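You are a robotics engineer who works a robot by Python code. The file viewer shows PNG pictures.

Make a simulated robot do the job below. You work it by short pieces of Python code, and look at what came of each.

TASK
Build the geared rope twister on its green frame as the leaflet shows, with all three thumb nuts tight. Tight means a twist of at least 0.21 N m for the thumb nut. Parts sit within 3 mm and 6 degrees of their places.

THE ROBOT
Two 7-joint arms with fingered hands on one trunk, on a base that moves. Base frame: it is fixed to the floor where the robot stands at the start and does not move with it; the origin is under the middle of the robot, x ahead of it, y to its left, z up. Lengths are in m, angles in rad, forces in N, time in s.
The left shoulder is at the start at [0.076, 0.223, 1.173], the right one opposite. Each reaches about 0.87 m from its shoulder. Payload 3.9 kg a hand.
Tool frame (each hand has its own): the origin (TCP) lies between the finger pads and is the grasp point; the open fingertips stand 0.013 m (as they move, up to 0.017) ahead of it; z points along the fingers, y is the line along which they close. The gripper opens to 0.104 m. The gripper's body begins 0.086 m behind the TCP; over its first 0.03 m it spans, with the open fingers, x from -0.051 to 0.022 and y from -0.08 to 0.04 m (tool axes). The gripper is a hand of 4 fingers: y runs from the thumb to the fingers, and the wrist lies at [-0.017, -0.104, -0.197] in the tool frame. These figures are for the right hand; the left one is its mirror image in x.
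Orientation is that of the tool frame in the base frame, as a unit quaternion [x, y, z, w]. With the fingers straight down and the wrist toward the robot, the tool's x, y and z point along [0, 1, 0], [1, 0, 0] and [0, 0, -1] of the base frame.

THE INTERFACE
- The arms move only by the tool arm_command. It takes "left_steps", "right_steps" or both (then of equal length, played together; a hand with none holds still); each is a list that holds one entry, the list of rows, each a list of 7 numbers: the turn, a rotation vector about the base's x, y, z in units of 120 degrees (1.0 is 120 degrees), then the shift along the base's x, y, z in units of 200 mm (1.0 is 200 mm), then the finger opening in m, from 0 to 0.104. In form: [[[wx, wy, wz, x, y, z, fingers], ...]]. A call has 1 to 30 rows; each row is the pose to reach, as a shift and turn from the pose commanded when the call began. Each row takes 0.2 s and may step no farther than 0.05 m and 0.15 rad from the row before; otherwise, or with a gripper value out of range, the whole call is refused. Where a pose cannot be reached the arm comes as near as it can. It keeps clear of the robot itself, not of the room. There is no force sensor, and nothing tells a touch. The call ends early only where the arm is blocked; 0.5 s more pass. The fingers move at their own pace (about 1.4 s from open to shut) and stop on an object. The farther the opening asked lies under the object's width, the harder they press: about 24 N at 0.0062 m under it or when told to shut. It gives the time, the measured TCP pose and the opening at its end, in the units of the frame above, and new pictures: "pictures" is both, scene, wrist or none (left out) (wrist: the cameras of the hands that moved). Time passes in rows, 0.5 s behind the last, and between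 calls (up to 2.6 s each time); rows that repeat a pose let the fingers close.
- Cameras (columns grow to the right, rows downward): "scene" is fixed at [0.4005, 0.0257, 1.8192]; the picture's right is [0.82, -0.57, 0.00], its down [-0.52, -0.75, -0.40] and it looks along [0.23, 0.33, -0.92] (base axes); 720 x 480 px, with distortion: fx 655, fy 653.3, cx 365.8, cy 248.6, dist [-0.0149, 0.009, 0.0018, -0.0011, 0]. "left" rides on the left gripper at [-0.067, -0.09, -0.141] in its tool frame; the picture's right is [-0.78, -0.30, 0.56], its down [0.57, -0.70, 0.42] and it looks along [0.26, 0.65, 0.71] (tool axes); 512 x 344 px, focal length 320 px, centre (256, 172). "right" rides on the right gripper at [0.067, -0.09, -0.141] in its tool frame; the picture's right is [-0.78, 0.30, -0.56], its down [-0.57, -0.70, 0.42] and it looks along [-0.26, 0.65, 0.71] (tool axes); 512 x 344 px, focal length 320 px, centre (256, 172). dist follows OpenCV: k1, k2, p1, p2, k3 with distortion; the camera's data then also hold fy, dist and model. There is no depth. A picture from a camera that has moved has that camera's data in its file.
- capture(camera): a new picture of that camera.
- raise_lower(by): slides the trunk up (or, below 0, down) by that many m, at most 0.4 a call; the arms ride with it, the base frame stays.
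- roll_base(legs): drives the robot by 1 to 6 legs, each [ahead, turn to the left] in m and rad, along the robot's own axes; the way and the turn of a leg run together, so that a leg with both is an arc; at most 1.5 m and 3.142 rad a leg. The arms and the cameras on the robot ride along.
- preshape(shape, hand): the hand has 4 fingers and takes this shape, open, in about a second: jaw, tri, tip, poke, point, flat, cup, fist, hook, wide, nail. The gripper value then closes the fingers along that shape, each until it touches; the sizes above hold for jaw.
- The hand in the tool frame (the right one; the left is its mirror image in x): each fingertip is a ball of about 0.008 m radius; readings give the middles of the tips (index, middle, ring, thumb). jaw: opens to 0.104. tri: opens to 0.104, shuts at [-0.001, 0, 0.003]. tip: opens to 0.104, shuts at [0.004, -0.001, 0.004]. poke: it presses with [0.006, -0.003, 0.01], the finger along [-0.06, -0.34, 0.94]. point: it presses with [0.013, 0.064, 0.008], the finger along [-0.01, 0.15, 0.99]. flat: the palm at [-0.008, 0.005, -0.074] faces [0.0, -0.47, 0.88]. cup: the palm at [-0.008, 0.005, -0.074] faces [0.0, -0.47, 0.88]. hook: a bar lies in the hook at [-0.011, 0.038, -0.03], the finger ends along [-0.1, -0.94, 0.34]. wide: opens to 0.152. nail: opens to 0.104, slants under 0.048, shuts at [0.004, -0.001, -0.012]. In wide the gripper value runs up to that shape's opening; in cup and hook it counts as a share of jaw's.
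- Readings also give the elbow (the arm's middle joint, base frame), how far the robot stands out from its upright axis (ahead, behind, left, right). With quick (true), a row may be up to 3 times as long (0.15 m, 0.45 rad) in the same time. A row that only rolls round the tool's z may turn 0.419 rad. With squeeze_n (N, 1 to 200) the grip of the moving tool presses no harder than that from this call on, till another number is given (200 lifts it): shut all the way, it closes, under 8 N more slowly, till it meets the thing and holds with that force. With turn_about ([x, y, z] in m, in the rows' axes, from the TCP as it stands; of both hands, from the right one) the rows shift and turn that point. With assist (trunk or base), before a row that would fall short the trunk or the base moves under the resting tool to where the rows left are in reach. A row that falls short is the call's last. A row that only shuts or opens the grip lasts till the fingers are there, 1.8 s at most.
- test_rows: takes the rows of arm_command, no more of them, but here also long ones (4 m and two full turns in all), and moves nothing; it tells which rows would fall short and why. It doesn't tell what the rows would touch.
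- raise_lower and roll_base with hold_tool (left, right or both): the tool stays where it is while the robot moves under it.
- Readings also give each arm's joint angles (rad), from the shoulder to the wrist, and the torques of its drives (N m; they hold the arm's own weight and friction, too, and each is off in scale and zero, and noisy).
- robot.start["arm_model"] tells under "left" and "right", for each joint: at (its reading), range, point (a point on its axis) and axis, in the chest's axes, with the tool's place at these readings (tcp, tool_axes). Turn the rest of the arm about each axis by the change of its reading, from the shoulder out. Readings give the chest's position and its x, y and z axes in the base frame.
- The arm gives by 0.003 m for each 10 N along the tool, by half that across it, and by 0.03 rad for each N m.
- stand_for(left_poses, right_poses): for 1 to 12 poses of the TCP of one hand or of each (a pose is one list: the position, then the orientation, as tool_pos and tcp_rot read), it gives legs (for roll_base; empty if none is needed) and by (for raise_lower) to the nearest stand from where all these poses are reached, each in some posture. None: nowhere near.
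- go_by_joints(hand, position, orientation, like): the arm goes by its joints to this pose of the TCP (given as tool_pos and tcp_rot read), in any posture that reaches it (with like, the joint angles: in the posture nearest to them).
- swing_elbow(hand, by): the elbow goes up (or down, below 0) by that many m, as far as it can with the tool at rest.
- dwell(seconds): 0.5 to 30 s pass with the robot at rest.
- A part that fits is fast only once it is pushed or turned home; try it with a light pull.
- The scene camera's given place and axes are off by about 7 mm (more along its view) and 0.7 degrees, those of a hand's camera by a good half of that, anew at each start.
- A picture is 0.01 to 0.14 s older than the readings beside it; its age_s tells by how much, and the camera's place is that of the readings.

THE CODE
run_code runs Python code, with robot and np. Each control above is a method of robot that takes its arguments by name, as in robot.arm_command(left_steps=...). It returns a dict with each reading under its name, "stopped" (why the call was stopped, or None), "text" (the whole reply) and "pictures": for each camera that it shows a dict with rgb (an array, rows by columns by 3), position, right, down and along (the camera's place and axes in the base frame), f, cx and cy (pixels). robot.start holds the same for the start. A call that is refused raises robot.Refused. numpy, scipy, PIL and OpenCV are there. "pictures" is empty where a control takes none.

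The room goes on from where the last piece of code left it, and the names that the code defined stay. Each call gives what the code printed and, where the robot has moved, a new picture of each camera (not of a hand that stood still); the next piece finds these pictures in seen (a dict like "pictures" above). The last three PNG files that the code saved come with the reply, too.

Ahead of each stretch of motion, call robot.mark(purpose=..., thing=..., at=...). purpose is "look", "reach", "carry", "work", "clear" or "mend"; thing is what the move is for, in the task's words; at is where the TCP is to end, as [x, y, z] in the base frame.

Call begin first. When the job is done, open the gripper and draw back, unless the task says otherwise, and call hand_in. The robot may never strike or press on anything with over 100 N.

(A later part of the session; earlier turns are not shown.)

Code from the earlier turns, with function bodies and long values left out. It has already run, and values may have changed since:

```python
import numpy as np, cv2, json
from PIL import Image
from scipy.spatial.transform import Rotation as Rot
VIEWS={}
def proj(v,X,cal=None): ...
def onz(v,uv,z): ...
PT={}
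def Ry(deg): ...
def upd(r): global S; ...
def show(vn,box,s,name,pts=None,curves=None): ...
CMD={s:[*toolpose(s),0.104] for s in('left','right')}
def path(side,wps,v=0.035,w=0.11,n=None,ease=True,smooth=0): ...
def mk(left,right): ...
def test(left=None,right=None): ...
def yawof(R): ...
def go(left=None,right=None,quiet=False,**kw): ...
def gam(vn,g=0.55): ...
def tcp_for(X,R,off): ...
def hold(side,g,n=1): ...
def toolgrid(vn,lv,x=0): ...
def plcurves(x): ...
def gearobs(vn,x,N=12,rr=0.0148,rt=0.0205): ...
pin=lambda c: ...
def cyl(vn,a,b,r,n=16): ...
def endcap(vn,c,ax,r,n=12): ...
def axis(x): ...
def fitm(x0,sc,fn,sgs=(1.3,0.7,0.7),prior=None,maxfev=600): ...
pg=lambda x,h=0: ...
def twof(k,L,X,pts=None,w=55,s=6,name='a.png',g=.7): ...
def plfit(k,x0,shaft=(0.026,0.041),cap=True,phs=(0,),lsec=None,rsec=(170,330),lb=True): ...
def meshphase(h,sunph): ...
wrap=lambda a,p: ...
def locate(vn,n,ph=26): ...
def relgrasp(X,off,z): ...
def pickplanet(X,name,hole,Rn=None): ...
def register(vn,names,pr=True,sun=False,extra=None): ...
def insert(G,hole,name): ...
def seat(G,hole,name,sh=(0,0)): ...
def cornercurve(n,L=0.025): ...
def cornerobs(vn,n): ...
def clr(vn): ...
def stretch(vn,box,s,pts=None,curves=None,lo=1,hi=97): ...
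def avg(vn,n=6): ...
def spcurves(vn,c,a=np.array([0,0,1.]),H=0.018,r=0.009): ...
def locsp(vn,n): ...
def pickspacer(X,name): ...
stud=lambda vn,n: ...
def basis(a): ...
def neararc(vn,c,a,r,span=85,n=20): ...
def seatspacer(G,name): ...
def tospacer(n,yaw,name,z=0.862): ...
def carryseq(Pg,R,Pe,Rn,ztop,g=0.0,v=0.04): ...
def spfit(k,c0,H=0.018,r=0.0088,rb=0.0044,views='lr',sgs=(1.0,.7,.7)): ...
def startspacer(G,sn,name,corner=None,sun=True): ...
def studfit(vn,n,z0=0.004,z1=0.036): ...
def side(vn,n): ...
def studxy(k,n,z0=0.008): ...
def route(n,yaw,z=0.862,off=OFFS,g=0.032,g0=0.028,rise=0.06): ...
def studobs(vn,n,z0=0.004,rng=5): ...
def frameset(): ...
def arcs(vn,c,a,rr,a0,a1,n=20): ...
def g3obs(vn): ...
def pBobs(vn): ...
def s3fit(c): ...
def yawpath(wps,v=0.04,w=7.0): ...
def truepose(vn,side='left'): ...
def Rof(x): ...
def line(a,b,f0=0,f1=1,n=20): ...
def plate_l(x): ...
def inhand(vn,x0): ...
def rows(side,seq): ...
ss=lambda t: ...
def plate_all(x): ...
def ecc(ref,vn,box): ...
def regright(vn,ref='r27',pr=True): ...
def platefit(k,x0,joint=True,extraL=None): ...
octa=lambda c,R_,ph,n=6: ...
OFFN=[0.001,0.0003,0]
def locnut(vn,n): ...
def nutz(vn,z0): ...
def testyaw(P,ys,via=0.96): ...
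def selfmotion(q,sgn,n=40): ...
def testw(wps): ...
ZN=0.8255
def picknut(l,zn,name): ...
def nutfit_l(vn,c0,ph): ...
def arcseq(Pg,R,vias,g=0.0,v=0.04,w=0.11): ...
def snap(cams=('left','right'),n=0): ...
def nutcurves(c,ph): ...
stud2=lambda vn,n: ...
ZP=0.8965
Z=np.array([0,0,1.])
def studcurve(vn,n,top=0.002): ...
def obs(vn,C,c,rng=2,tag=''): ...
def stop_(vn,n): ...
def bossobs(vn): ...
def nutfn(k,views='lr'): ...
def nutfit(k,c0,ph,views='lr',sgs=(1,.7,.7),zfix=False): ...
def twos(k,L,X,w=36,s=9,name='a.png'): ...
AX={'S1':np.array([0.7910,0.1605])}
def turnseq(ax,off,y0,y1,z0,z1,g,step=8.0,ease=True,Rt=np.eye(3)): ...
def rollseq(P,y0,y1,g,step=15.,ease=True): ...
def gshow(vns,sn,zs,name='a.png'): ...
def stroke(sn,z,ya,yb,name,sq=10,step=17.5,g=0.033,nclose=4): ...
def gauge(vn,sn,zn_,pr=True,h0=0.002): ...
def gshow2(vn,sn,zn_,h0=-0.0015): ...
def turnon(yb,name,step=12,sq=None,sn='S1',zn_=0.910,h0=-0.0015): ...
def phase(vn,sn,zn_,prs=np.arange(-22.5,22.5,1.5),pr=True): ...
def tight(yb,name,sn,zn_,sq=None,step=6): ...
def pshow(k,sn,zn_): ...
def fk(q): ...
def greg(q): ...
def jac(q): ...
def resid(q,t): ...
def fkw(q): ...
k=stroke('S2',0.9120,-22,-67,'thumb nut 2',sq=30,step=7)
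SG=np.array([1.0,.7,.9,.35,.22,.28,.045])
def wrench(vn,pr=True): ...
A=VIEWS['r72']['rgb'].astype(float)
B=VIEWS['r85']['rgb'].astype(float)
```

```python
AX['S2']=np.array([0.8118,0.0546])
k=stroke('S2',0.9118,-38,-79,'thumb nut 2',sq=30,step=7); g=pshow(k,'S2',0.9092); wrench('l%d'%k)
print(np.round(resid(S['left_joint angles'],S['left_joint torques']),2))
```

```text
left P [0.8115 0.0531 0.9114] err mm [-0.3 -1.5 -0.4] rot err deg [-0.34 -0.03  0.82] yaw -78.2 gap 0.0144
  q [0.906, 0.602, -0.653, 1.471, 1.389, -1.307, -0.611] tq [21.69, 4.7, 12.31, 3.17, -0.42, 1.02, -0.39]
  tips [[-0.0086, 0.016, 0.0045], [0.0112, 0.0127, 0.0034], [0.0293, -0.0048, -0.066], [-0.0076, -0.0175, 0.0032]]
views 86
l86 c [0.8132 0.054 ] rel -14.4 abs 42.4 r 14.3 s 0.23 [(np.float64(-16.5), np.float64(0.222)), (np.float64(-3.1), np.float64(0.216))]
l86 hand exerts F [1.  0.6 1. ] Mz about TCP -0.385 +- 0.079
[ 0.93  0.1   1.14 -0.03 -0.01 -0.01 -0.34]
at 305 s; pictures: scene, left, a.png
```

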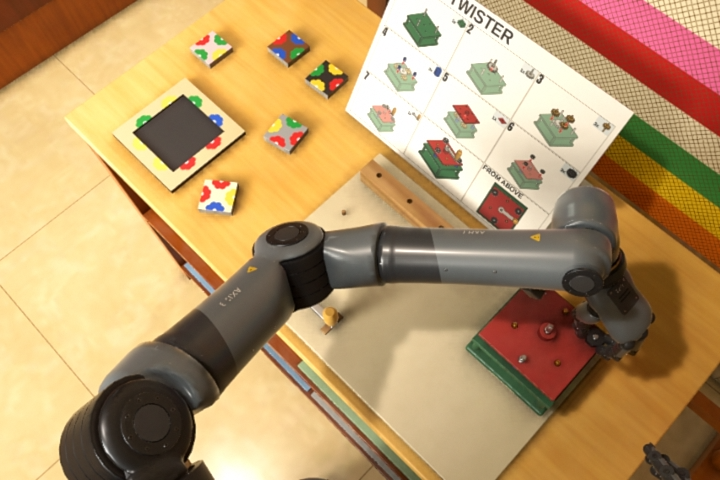

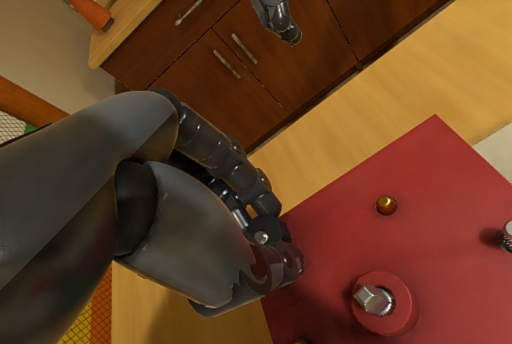

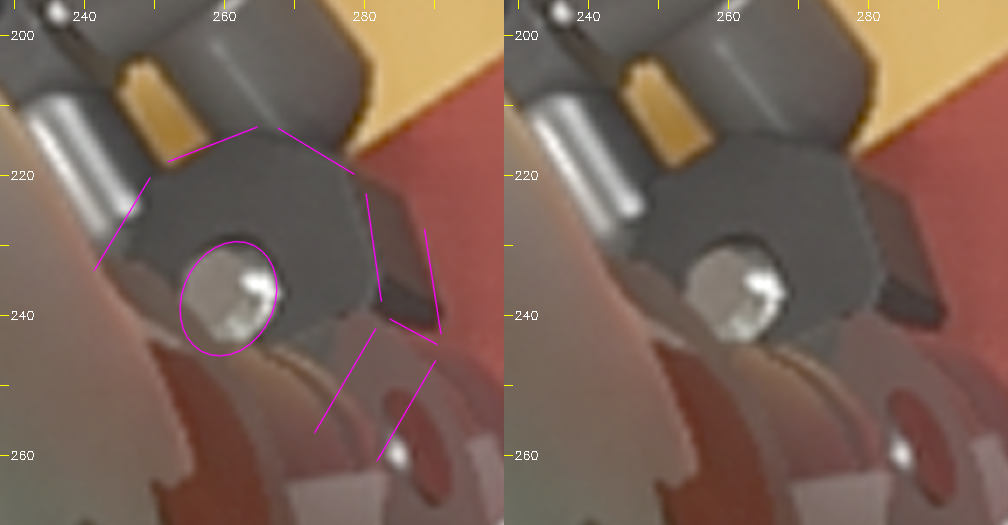

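```python
def cornerphase(vn,cpx,pxs,zn_):
    v=VIEWS[vn]; c=onz(v,np.array(cpx,float),zn_); P=np.array([onz(v,np.array(p,float),zn_) for p in pxs]); d=P-c
    a=np.degrees(np.arctan2(d[:,1],d[:,0])); print(vn,np.round((a-22.5)%45,1),np.round(np.linalg.norm(d,axis=1)*1000,1))
ims=[stretch(vn,(235,198,300,258),9,None,None,hi=70) for vn in ('l85','l86')]
Image.fromarray(np.hstack(ims)).save('a.png')
cornerphase('l85',(267,228.3),[(273.5,204.5),(286.5,212.5),(288.3,232),(257,210)],0.9092)
cornerphase('l86',(260.8,237),[(276,217),(282,237.5),(259,214)],0.9092)
```

```text
l85 [6.1 6.7 5.1 8.3] [13.7 14.  13.8 14.1]
l86 [11.7  1.4 18.4] [13.6 13.5 13.8]
at 305 s; pictures: a.png
```

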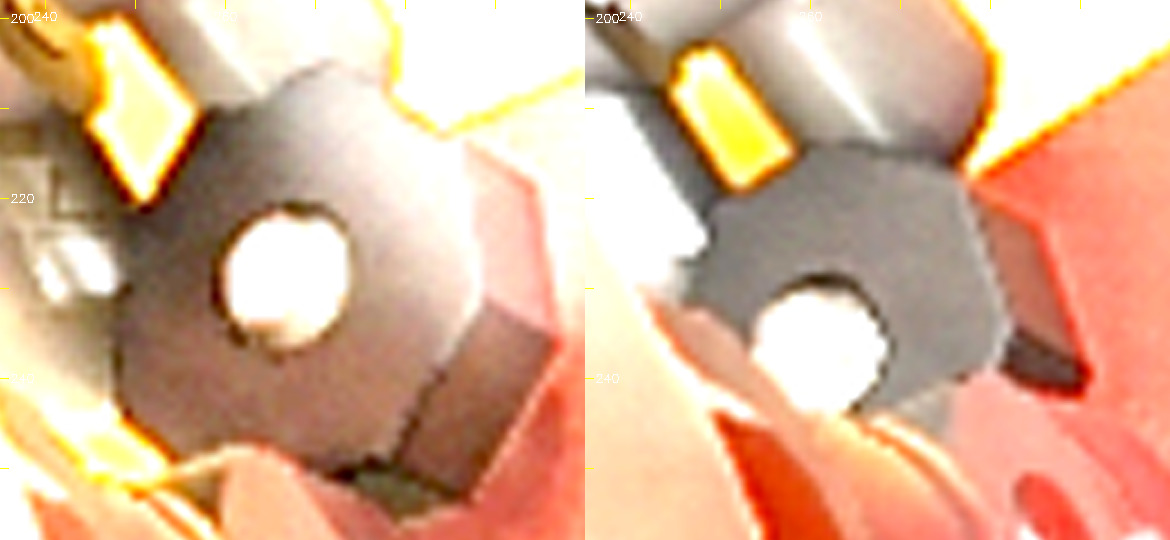

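```python
vn='l86'; v=VIEWS[vn]; c=onz(v,np.array([260.8,237.]),0.9092)
ims=[]
for a in (None,0,6,12):
    cs=None if a is None else [octa(c,0.0139,a+22.5),octa(c-[0,0,.009],0.0139,a+22.5)]
    ims.append(np.array(show(gam(vn,.5),(238,203,298,258),8,None,None,cs)))
Image.fromarray(np.vstack([np.hstack(ims[:2]),np.hstack(ims[2:])])).save('a.png')
Image.fromarray(np.hstack([np.array(show(gam(r_,.55),(125,100,180,150),10,None)) for r_ in ('r85','r86')])).save('b.png')
```

```text
at 305 s; pictures: a.png, b.png
```

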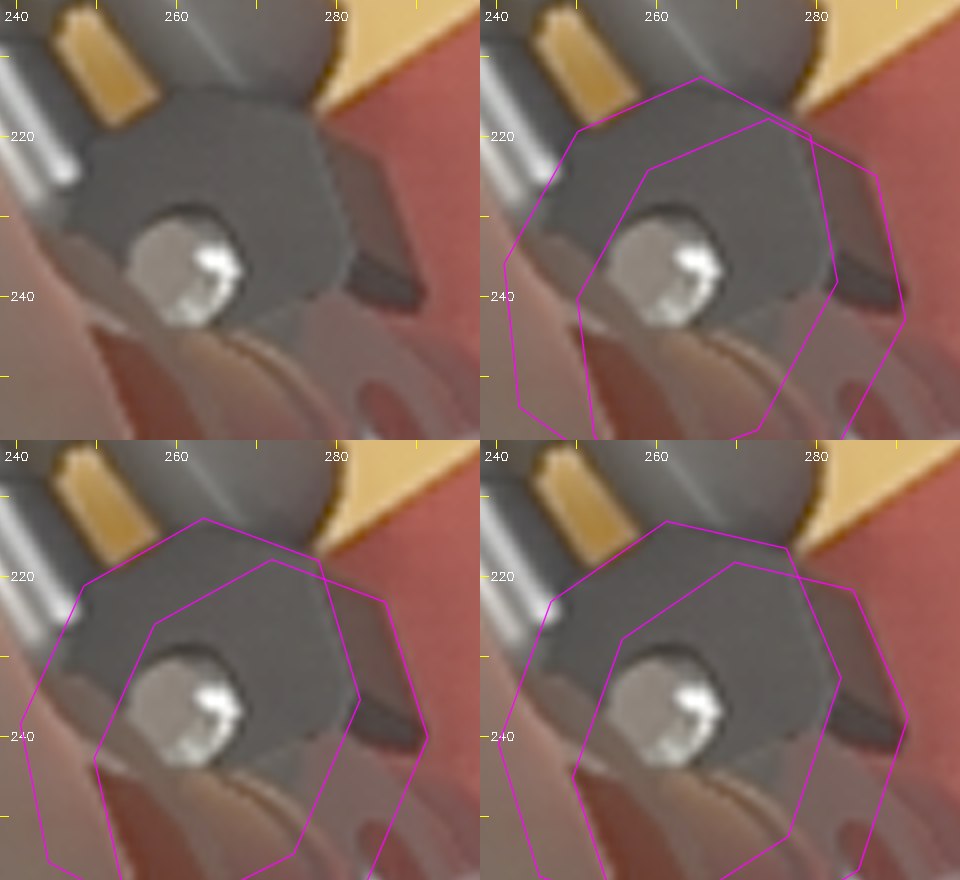

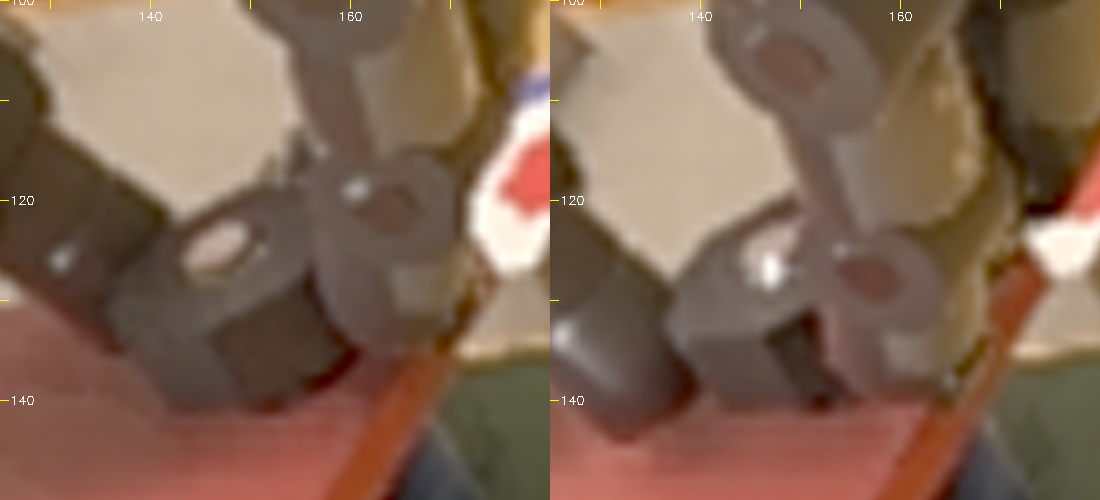

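```python
vn='r82'; regright(vn,pr=False); s=VIEWS['l82']['S']; P=np.array(s['left_tool_pos']); R=Rot.from_quat(s['left_tcp_rot']).as_matrix()
cs=[]
for y in (-0.049,-0.04,-0.03,0.03,0.04,0.049):
    b=P+R@np.array([0,y,0]); cs.append(line(np.r_[b[:2],0.8965],np.r_[b[:2],0.929],0,1,5))
Image.fromarray(np.array(show(gam(vn,.6),(80,50,220,170),8,None,None,cs))).save('a.png')
print(np.linalg.norm(PT['S3'][:2]-PT['sun'][:2]))
```

```text
0.05401176033506718
at 305 s; pictures: a.png
```

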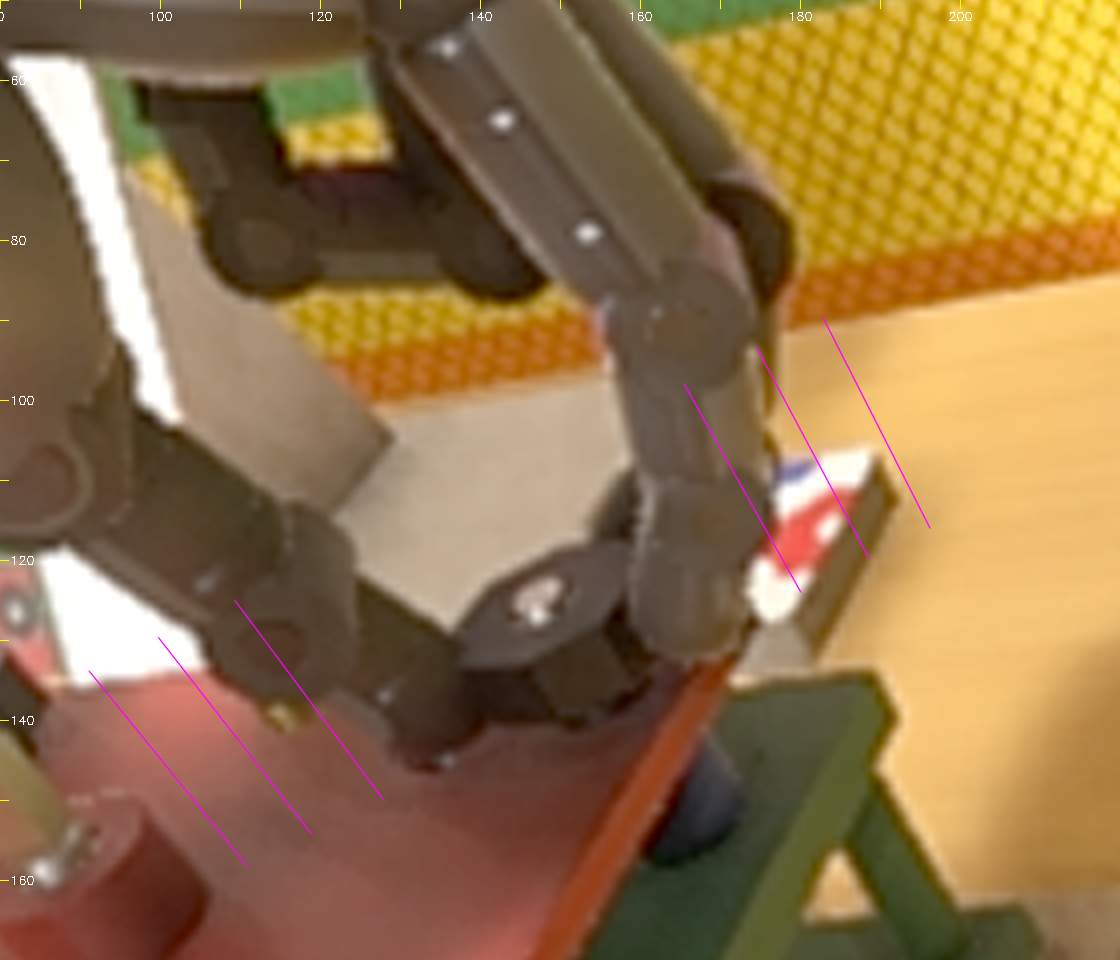

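```python
print(yawof(CMD['left'][1]))
for yb in (-160,-175,-205):
    print(yb,end=' '); testw([((0.812,0.055,0.96),-79),((0.65,0.23,0.98),-79),((0.479,0.414,0.9),-78),((0.479,0.414,0.826),-78),((0.479,0.414,0.9),-78),((0.6,0.3,0.96),-55),((*AX['S3'],0.96),-25),((*AX['S3'],0.914),-25),((*AX['S3'],0.914),-100),((*AX['S3'],0.914),yb),((*AX['S3'],0.914),-100),((*AX['S3'],0.914),-25)])
Ph,seq=route('n1',-78,z=0.862,off=OFFN,g=0.038,g0=0.033,rise=0.045)
seq=hold('left',0.033,2)+seq
for p,R,g in seq: print(np.round(p,3),round(yawof(R),1),g)
test(seq)
```

```text
-79.0
-160 every row is in reach
-175 every row is in reach
-205 every row is in reach
[0.812 0.055 0.912] -79.0 0.033
[0.812 0.055 0.912] -79.0 0.033
[0.81  0.056 0.933] -79.0 0.033
[0.801 0.066 0.958] -79.0 0.038
[0.782 0.087 0.974] -79.0 0.038
[0.756 0.114 0.98 ] -78.9 0.038
[0.73  0.143 0.98 ] -78.8 0.038
[0.704 0.171 0.977] -78.7 0.038
[0.678 0.199 0.971] -78.6 0.038
[0.652 0.226 0.966] -78.5 0.038
[0.626 0.254 0.961] -78.4 0.038
[0.6   0.282 0.956] -78.3 0.038
[0.574 0.31  0.951] -78.2 0.038
[0.548 0.338 0.946] -78.2 0.038
[0.523 0.365 0.938] -78.1 0.038
[0.501 0.39  0.923] -78.0 0.038
[0.485 0.406 0.899] -78.0 0.038
[0.479 0.413 0.877] -78.0 0.038
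[0.478 0.414 0.862] -78.0 0.038
every row is in reach
left fingertips at the last pose, as now bent (base frame): [[0.474, 0.397, 0.858], [0.492, 0.404, 0.859], [0.507, 0.425, 0.927], [0.468, 0.43, 0.859]]
at 305 s; pictures: scene
```

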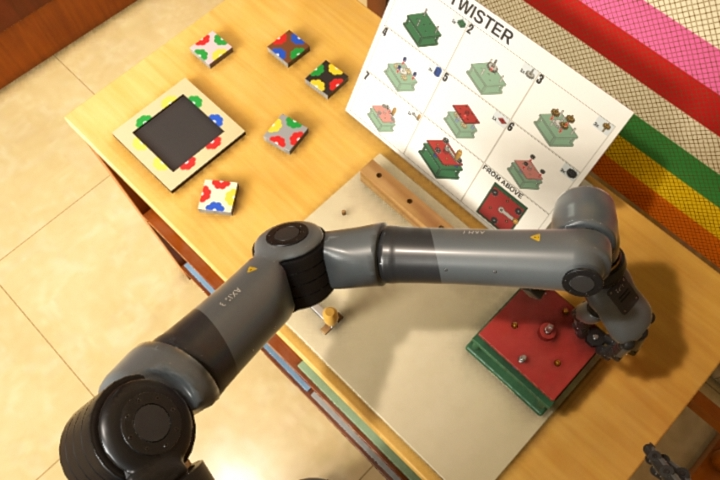

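```python
robot.mark(purpose='reach',thing='thumb nut 3',at=[0.478,0.414,0.8258])
go(seq,squeeze_n=14); k=snap(('left','right'),n=2); zn=locnut('l%d'%k,'n1')
```

```text
left P [0.4793 0.4136 0.8633] err mm [ 1.4 -0.3  1.3] rot err deg [-0.13  0.1  -0.18] yaw -78.2 gap 0.0376
  q [-0.611, 0.906, 0.581, 2.185, 1.738, -1.606, -1.262] tq [2.17, 10.98, 10.28, 2.48, -0.12, 0.36, -0.02]
  tips [[-0.0091, 0.027, 0.0047], [0.0115, 0.027, 0.0041], [0.03, -0.0072, -0.0558], [0.0001, -0.0279, 0.0028]]
views 87
n1 [ 0.481   0.4137 -9.74  ] [ 2.0819 -0.1408  0.7233] 0.35925546894152255
at 310 s; pictures: scene, left, a.png
```

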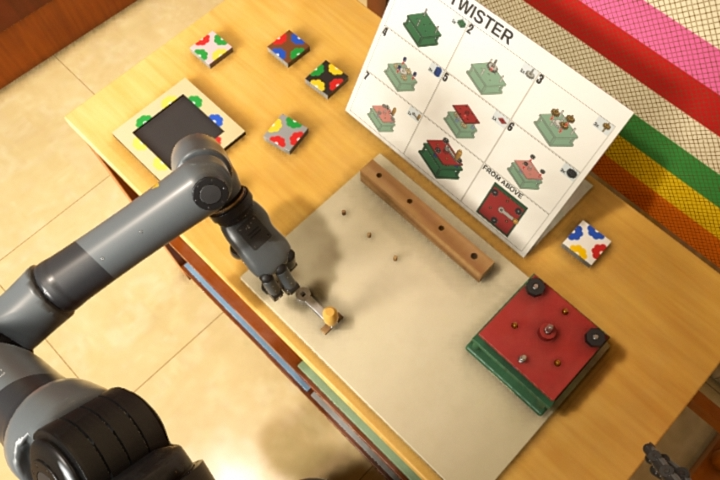

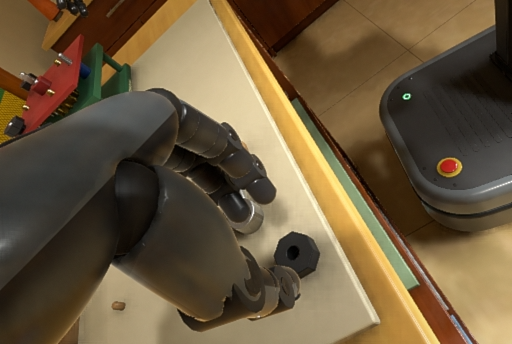

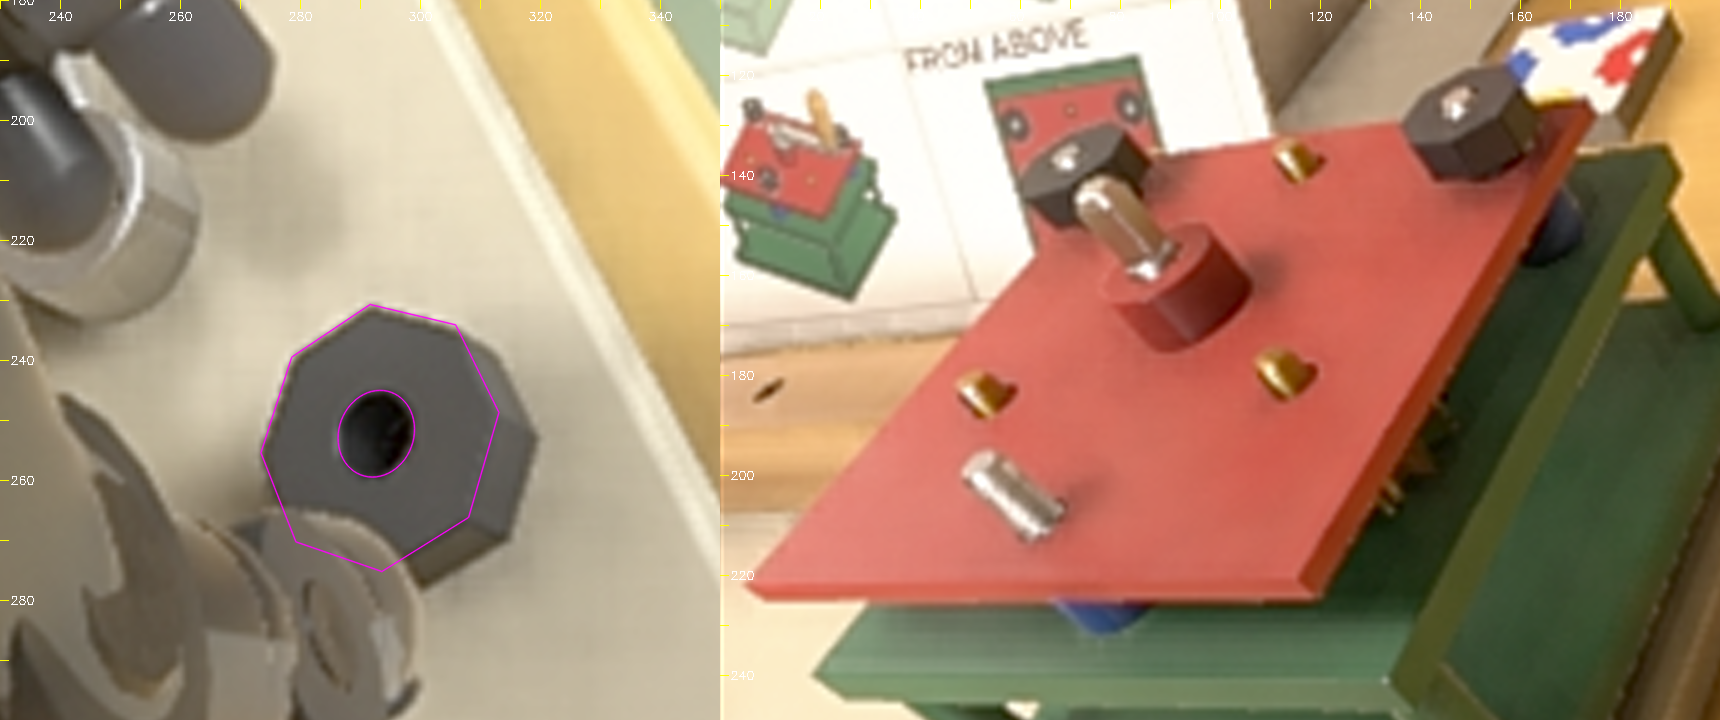

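```python
l='l87'; X=onz(VIEWS[l],proj(VIEWS[l],[zn[0],zn[1],.824]),ZN); R=CMD['left'][1]; Pg=relgrasp(X,OFFN,0.8258); print(X,Pg)
robot.mark(purpose='reach',thing='thumb nut 3',at=Pg.tolist())
go(path('left',[(Pg,R,0.034)],n=5)+[(Pg,R,0.034)]+[(Pg,R,0.0)]*4,squeeze_n=14); k=snap(('left',),n=2)
vn='l%d'%k; Pm,Rm=truepose(vn); AX['tmp']=(Pm+Rm@np.array(OFFN))[:2]; g=pshow(k,'tmp',0.8255); print(Pm)
```

```text
[0.4803 0.4143 0.8255] [0.4778 0.4147 0.8258]
left P [0.4775 0.4157 0.8252] err mm [-0.3  1.  -0.6] rot err deg [-0.13  0.1  -0.18] yaw -78.2 gap 0.0216
  q [-0.604, 0.883, 0.492, 2.138, 1.67, -1.553, -1.323] tq [1.77, 10.42, 10.34, 2.76, -0.02, 0.2, -0.03]
  tips [[-0.008, 0.0178, 0.0032], [0.0108, 0.0167, 0.0042], [0.0306, -0.0072, -0.0596], [0.0006, -0.0183, 0.0026]]
views 88
l88 c [0.4794 0.4147] rel 3.2 abs 15.0 r 13.9 s 0.257 [(np.float64(4.4), np.float64(0.256)), (np.float64(-10.0), np.float64(0.243))]
[0.478  0.4159 0.8256]
at 313 s; pictures: scene, left, a.png
```

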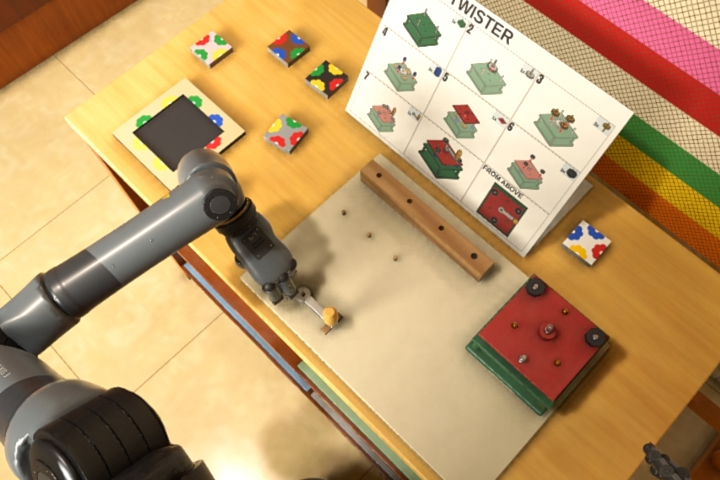

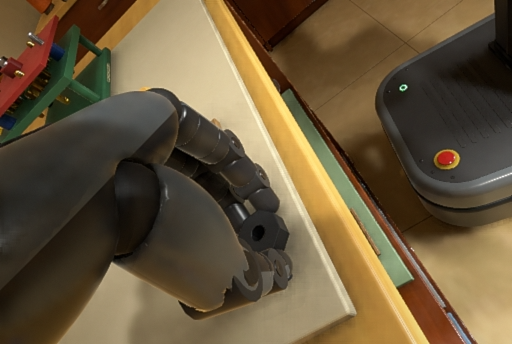

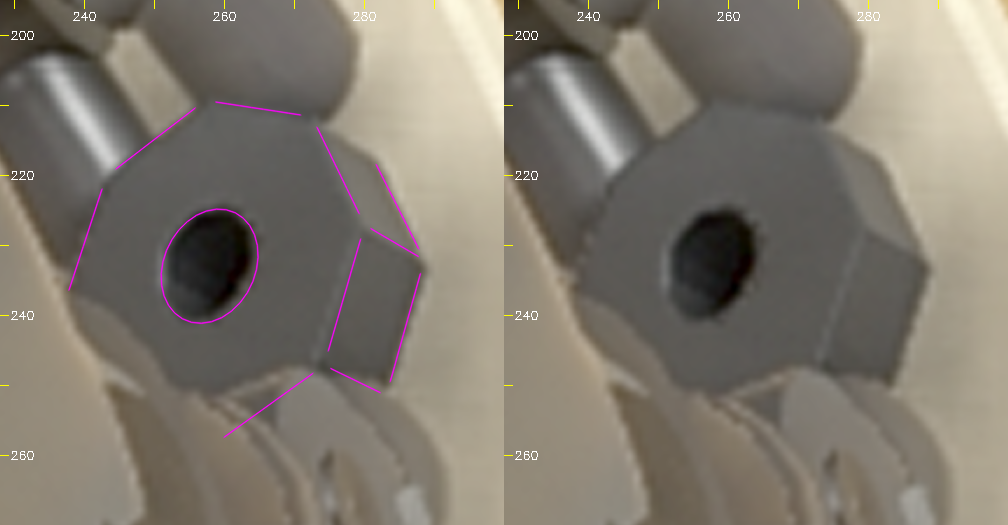

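```python
off3=np.array([0.0008,0.0006,0.0005]); YA=-26
Pe=tcp_for([*PT['S3'][:2],0.9262],Ry(YA),off3)
seq=arcseq(Pg,R,[((0.49,0.402,0.895),-74),((0.55,0.33,0.945),-60),((0.63,0.21,0.965),-42),(Pe+[-0.012,0.018,0.04],YA-2),(Pe+[0,0,0.018],YA),(Pe+[0,0,0.005],YA)],v=0.04,w=0.12)+[(Pe,Ry(YA),0.0)]
for p,R_,g in seq: print(np.round(p,3),round(yawof(R_),1),g)
t=robot.test_rows(**mk(seq,None))['text'].split('\n')[0]; print(len(seq),t); assert 'every row' in t
robot.mark(purpose='carry',thing='thumb nut 3',at=Pe.tolist())
go(seq); k=snap(n=3); l,r='l%d'%k,'r%d'%k
regright(r); X=np.r_[PT['S3'][:2],0.92]
twos(k,[(vn,C,1) for vn in (l,r) for C in nutcurves(np.r_[PT['S3'][:2],0.9262],YA+22.5+3)[::2]+[studcurve(vn,'S3')]],X)
```

```text
[0.478 0.415 0.83 ] -78.0 0.0
[0.478 0.415 0.838] -78.0 0.0
[0.478 0.415 0.852] -78.0 0.0
[0.484 0.408 0.871] -76.6 0.0
[0.497 0.394 0.895] -73.0 0.0
[0.515 0.372 0.916] -68.1 0.0
[0.536 0.346 0.933] -63.2 0.0
[0.557 0.318 0.945] -58.3 0.0
[0.578 0.288 0.952] -53.7 0.0
[0.598 0.257 0.957] -49.1 0.0
[0.619 0.226 0.962] -44.5 0.0
[0.639 0.195 0.965] -40.0 0.0
[0.66  0.164 0.966] -35.8 0.0
[0.68  0.133 0.965] -31.5 0.0
[0.697 0.107 0.958] -27.6 0.0
[0.707 0.093 0.945] -26.0 0.0
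[0.709 0.089 0.932] -26.0 0.0
[0.709 0.089 0.927] -26.0 0.0
18 every row is in reach
left P [0.7102 0.0883 0.9263] err mm [ 0.8 -0.8 -0.4] rot err deg [-0.41  0.01 -0.09] yaw -26.1 gap 0.0202
  q [0.567, 0.874, -0.717, 2.218, 0.675, -1.33, 0.7] tq [12.99, 4.05, 10.16, 2.66, -0.87, 0.8, -0.01]
  tips [[-0.0084, 0.0179, 0.0042], [0.0108, 0.0167, 0.0042], [0.03, -0.0048, -0.0654], [0.0001, -0.0164, 0.0021]]
views 89
g4 [ 0.11 -0.37] 0.87; g3 [0.68 0.05] 0.61; g2 [ 0.05 -0.36] 0.85; [-2.7 -2.3  0.9 -0.  -0.  -1.3]
at 317 s; pictures: scene, left, a.png
```

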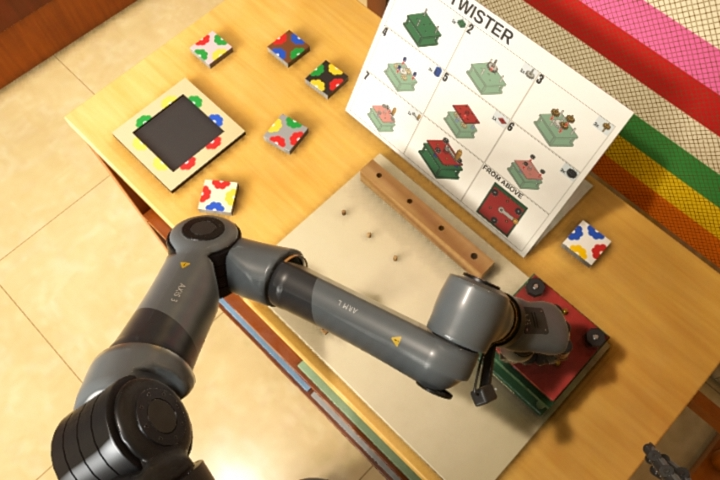

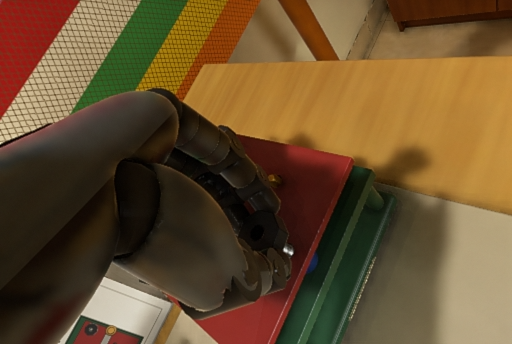

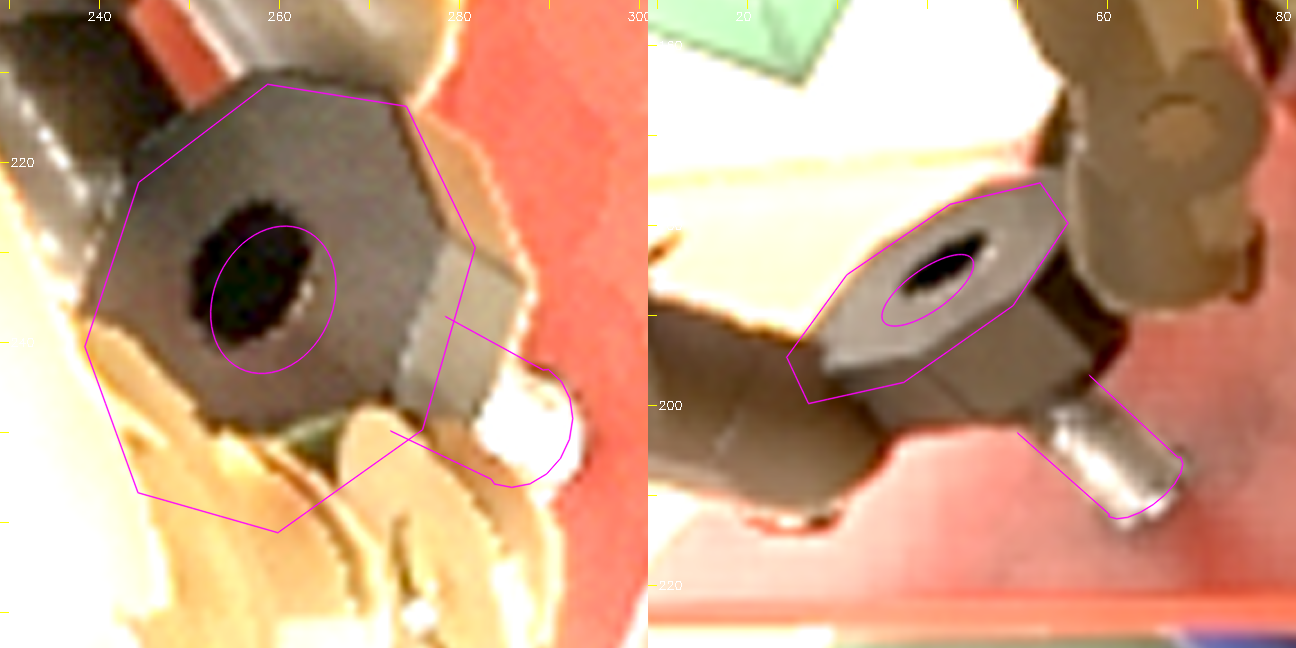

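```python
v=VIEWS[l]; v['d']=np.zeros(6); base=np.r_[PT['S3'][:2],ZP]
print(proj(v,PT['g3']))
o1=obs(l,neararc(l,base,Z,0.0045,70,12),base,2,'foot')
eg=np.r_[line(PT['g3'],PT['g4'],0.5,0.01,15),line(PT['g3'],PT['g2'],0.01,0.12,6)]
o2=obs(l,eg,PT['g3'],2,'g3')
register(l,[],extra=[o1,o2])
o3=obs(r,studcurve(r,'S3',0.005),base,2,'stud')
G,L=nutfit(k,np.r_[PT['S3'][:2]+[.002,-.001],0.9262],YA+22.5+3)
print('top err',np.round((G[:2]-PT['S3'][:2])*1000,1))
twos(k,L+[(vn,studcurve(vn,'S3'),1) for vn in (l,r)],X)
```

```text
[370.6402 168.2826]
l89 foot [0.3 2. ] 0.42; l89 g3 [0.2 0.6] 0.34; l89 d [ 0.6 -0.1  0.5 -0.1 -0.5  0.3] res [[-0.1, -0.9], [0.0, 0.3]]
r89 stud [0.8 0.6] 0.27; nut [ 0.7125  0.0884  0.9272 -4.6387 -1.353   2.1333] 0.299 bottom [0.712  0.0881 0.9127] in tool [ 1.3  2.1 -0. ] rel -1.0
top err [ 2.3 -1.2]
at 317 s; pictures: a.png
```

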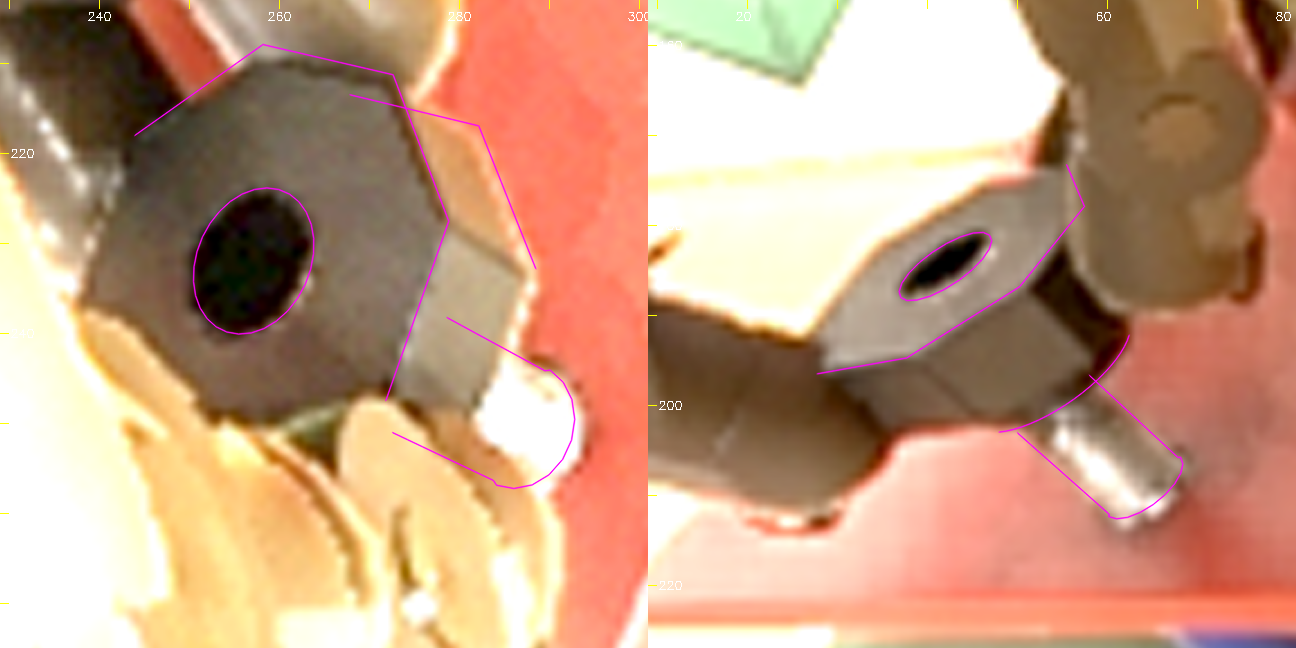

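```python
P1=Pe+[-0.0023,0.0015,0]
robot.mark(purpose='carry',thing='thumb nut 3',at=[*P1[:2],0.916])
go([(np.r_[P1[:2],z],Ry(YA),0.0) for z in (0.9266,0.9258,0.9245,0.923,0.921)]); k=snap(n=2); l,r='l%d'%k,'r%d'%k
regright(r); wrench(l)
twos(k,[(r,C,1) for C in nutcurves(np.r_[PT['S3'][:2],0.921],YA+22.5)[::2]],X)
```

```text
left P [0.7076 0.0904 0.9214] err mm [ 0.5 -0.2  0.4] rot err deg [-0.41  0.01 -0.09] yaw -26.1 gap 0.0214
  q [0.55, 0.881, -0.721, 2.224, 0.663, -1.316, 0.698] tq [12.43, 4.46, 10.41, 2.8, -0.9, 0.41, -0.07]
  tips [[-0.0075, 0.0181, 0.0032], [0.0108, 0.0176, 0.0035], [0.03, -0.0048, -0.0654], [-0.001, -0.0172, 0.0017]]
views 90
g4 [-0.24 -0.31] 0.87; g3 [0.16 0.07] 0.65; g2 [-0.25 -0.27] 0.85; [-2.4 -2.3  0.7 -0.   0.  -1.4]
l90 hand exerts F [-1.2  0.6 -1.8] Mz about TCP 0.038 +- 0.08
at 318 s; pictures: scene, left, a.png
```

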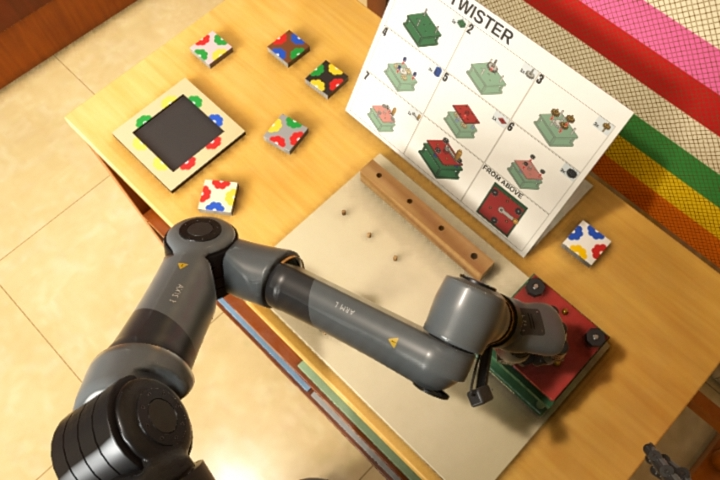

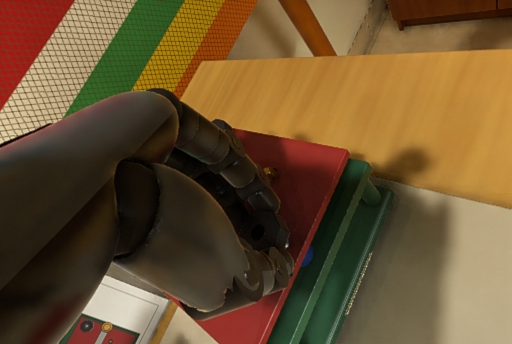

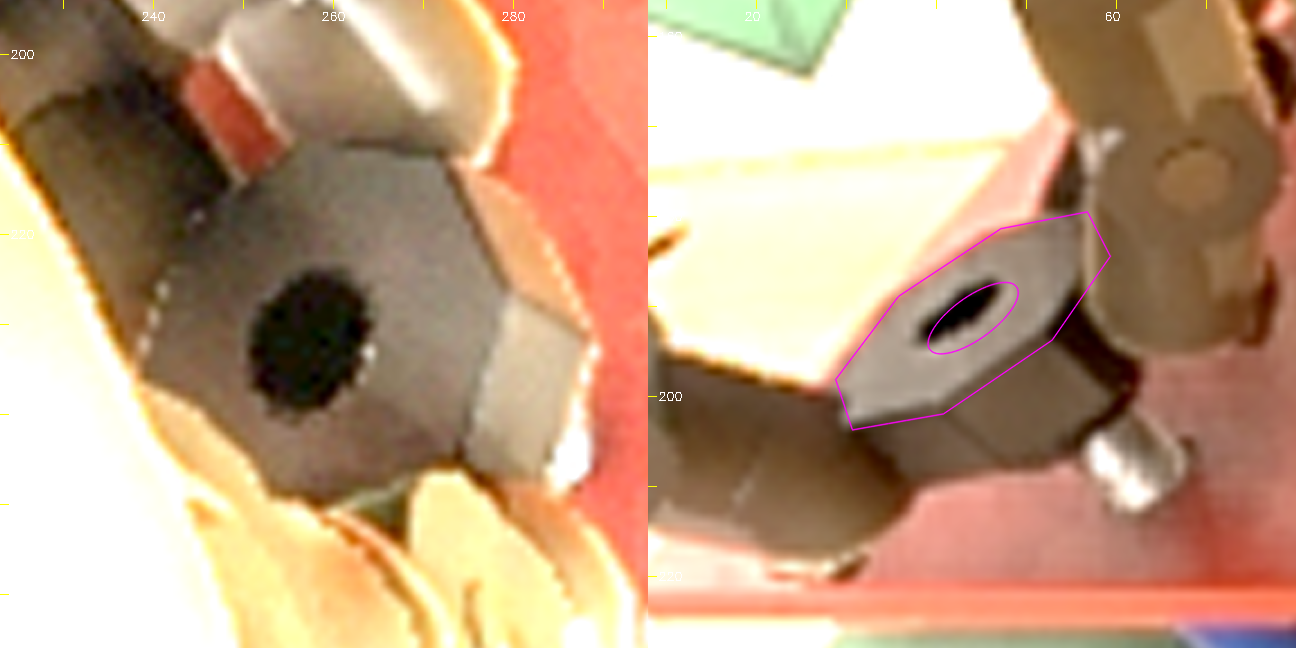

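```python
AX['S3']=np.array([0.7098,0.0899]); o3_=np.array([0.0013,0.0018,0])
Ps=tcp_for([*AX['S3'],0.914],Ry(YA),o3_); print(Ps,P1)
seq=[(np.r_[(Ps[:2]+P1[:2])/2,0.9185],Ry(YA),0.0),(np.r_[Ps[:2],0.916],Ry(YA),0.0),(Ps,Ry(YA),0.0)]+turnseq(AX['S3'],o3_,YA,-205,0.914,0.9136,0.0,8.2)
t=robot.test_rows(**mk(seq,None))['text'].split('\n')[0]; print(len(seq),t)
assert 'every row' in t
robot.mark(purpose='work',thing='thumb nut 3',at=seq[-1][0].tolist())
go(seq,squeeze_n=12); k=snap(n=2); l,r='l%d'%k,'r%d'%k
wrench(l); g=gshow2(l,'S3',0.9145,0.003)
Image.fromarray(np.array(show(gam(r,.6),(0,100,140,230),7,None))).save('b.png')
```

```text
[0.7076 0.0895 0.914 ] [0.7071 0.0906 0.9267]
26 every row is in reach
left P [0.7115 0.0898 0.9148] err mm [-0.5 -0.5  1.2] rot err deg [-0.04 -0.16 -0.32] yaw 154.7 gap 0.0214
  q [1.545, 0.586, -1.515, 1.339, 2.051, -1.888, -2.527] tq [18.87, 7.1, 9.82, -1.17, -0.98, -0.55, -0.03]
  tips [[-0.0075, 0.0181, 0.0032], [0.0109, 0.0167, 0.0037], [0.03, -0.0048, -0.0654], [0.0012, -0.0176, 0.0024]]
views 91
l91 hand exerts F [ 1.8  3.6 -4.4] Mz about TCP -0.072 +- 0.083
l91 nut [0.7088 0.0892 0.9145] in tool [2.1 2.5 0.6] depth mm 1.9 rel phase 5.4 yaw 154.7 0.356
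at 324 s; pictures: scene, left, a.png, b.png
```

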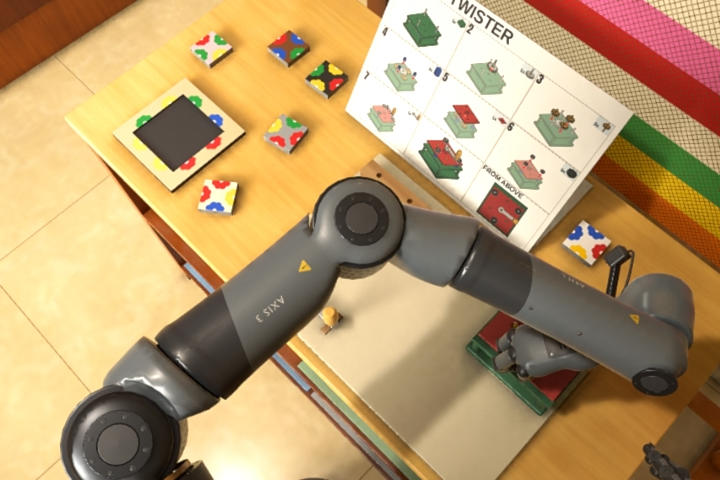

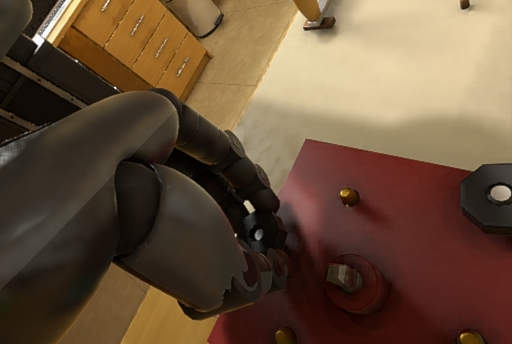

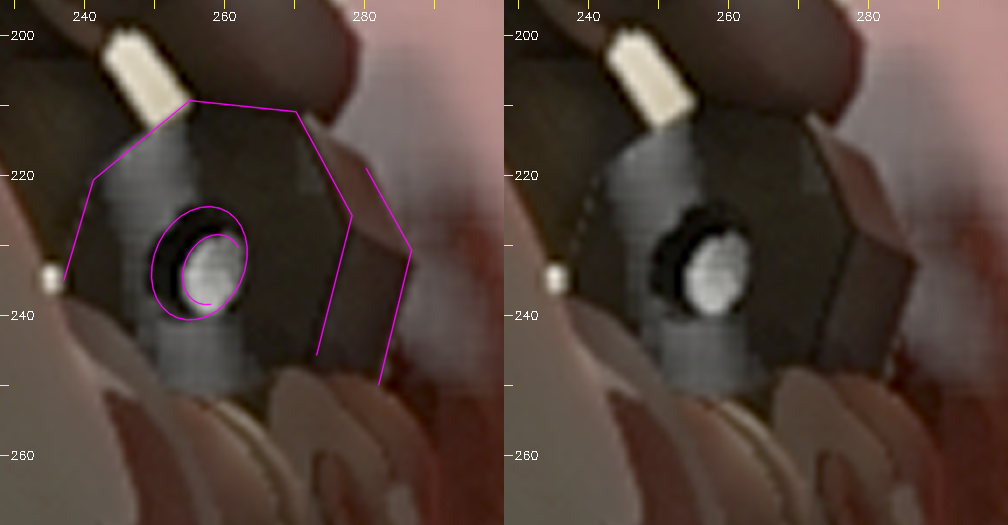

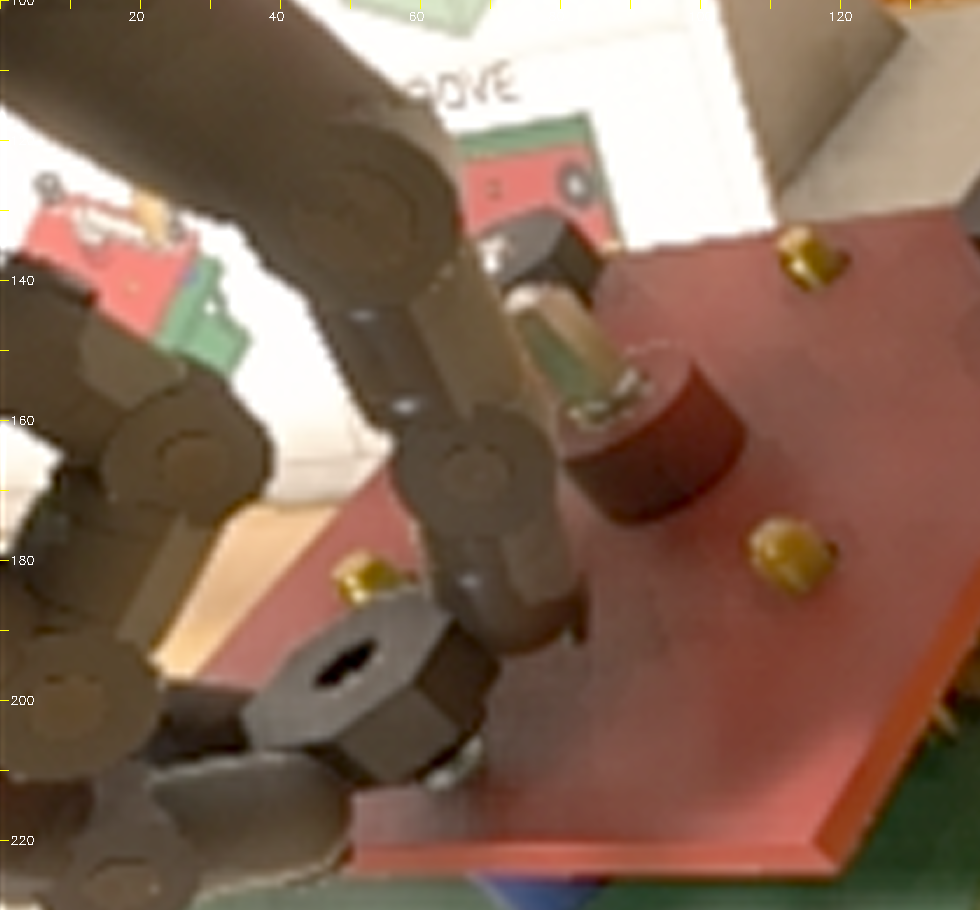

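```python
AX['S3']=np.array([0.7096,0.0895])
k=stroke('S3',0.9138,-24,-205,'thumb nut 3',sq=11,g=0.031); g=gshow2('l%d'%k,'S3',0.913,0.0012); wrench('l%d'%k)
r='r%d'%k
Image.fromarray(np.hstack([np.array(show(gam(r_,.6),(0,110,130,230),6,None)) for r_ in ('r91',r)])).save('b.png')
```

```text
left P [0.7081 0.0885 0.9138] err mm [-1.5 -1.   0. ] rot err deg [-0.4   0.42  0.09] yaw 155.1 gap 0.0185
  q [1.548, 0.599, -1.496, 1.351, 2.063, -1.902, -2.513] tq [20.97, 4.91, 11.81, -0.88, -0.65, 0.0, -0.14]
  tips [[-0.0074, 0.0164, 0.0044], [0.0113, 0.014, 0.0024], [0.0303, -0.0043, -0.0642], [0.0002, -0.0188, 0.0032]]
views 92
l92 nut [0.7085 0.09   0.913 ] in tool [0.2 0.5 0.7] depth mm 1.8 rel phase 5.3 yaw 155.0 0.293
l92 hand exerts F [ 2.5 -1.2 -1.6] Mz about TCP -0.044 +- 0.083
at 331 s; pictures: scene, a.png, b.png
```

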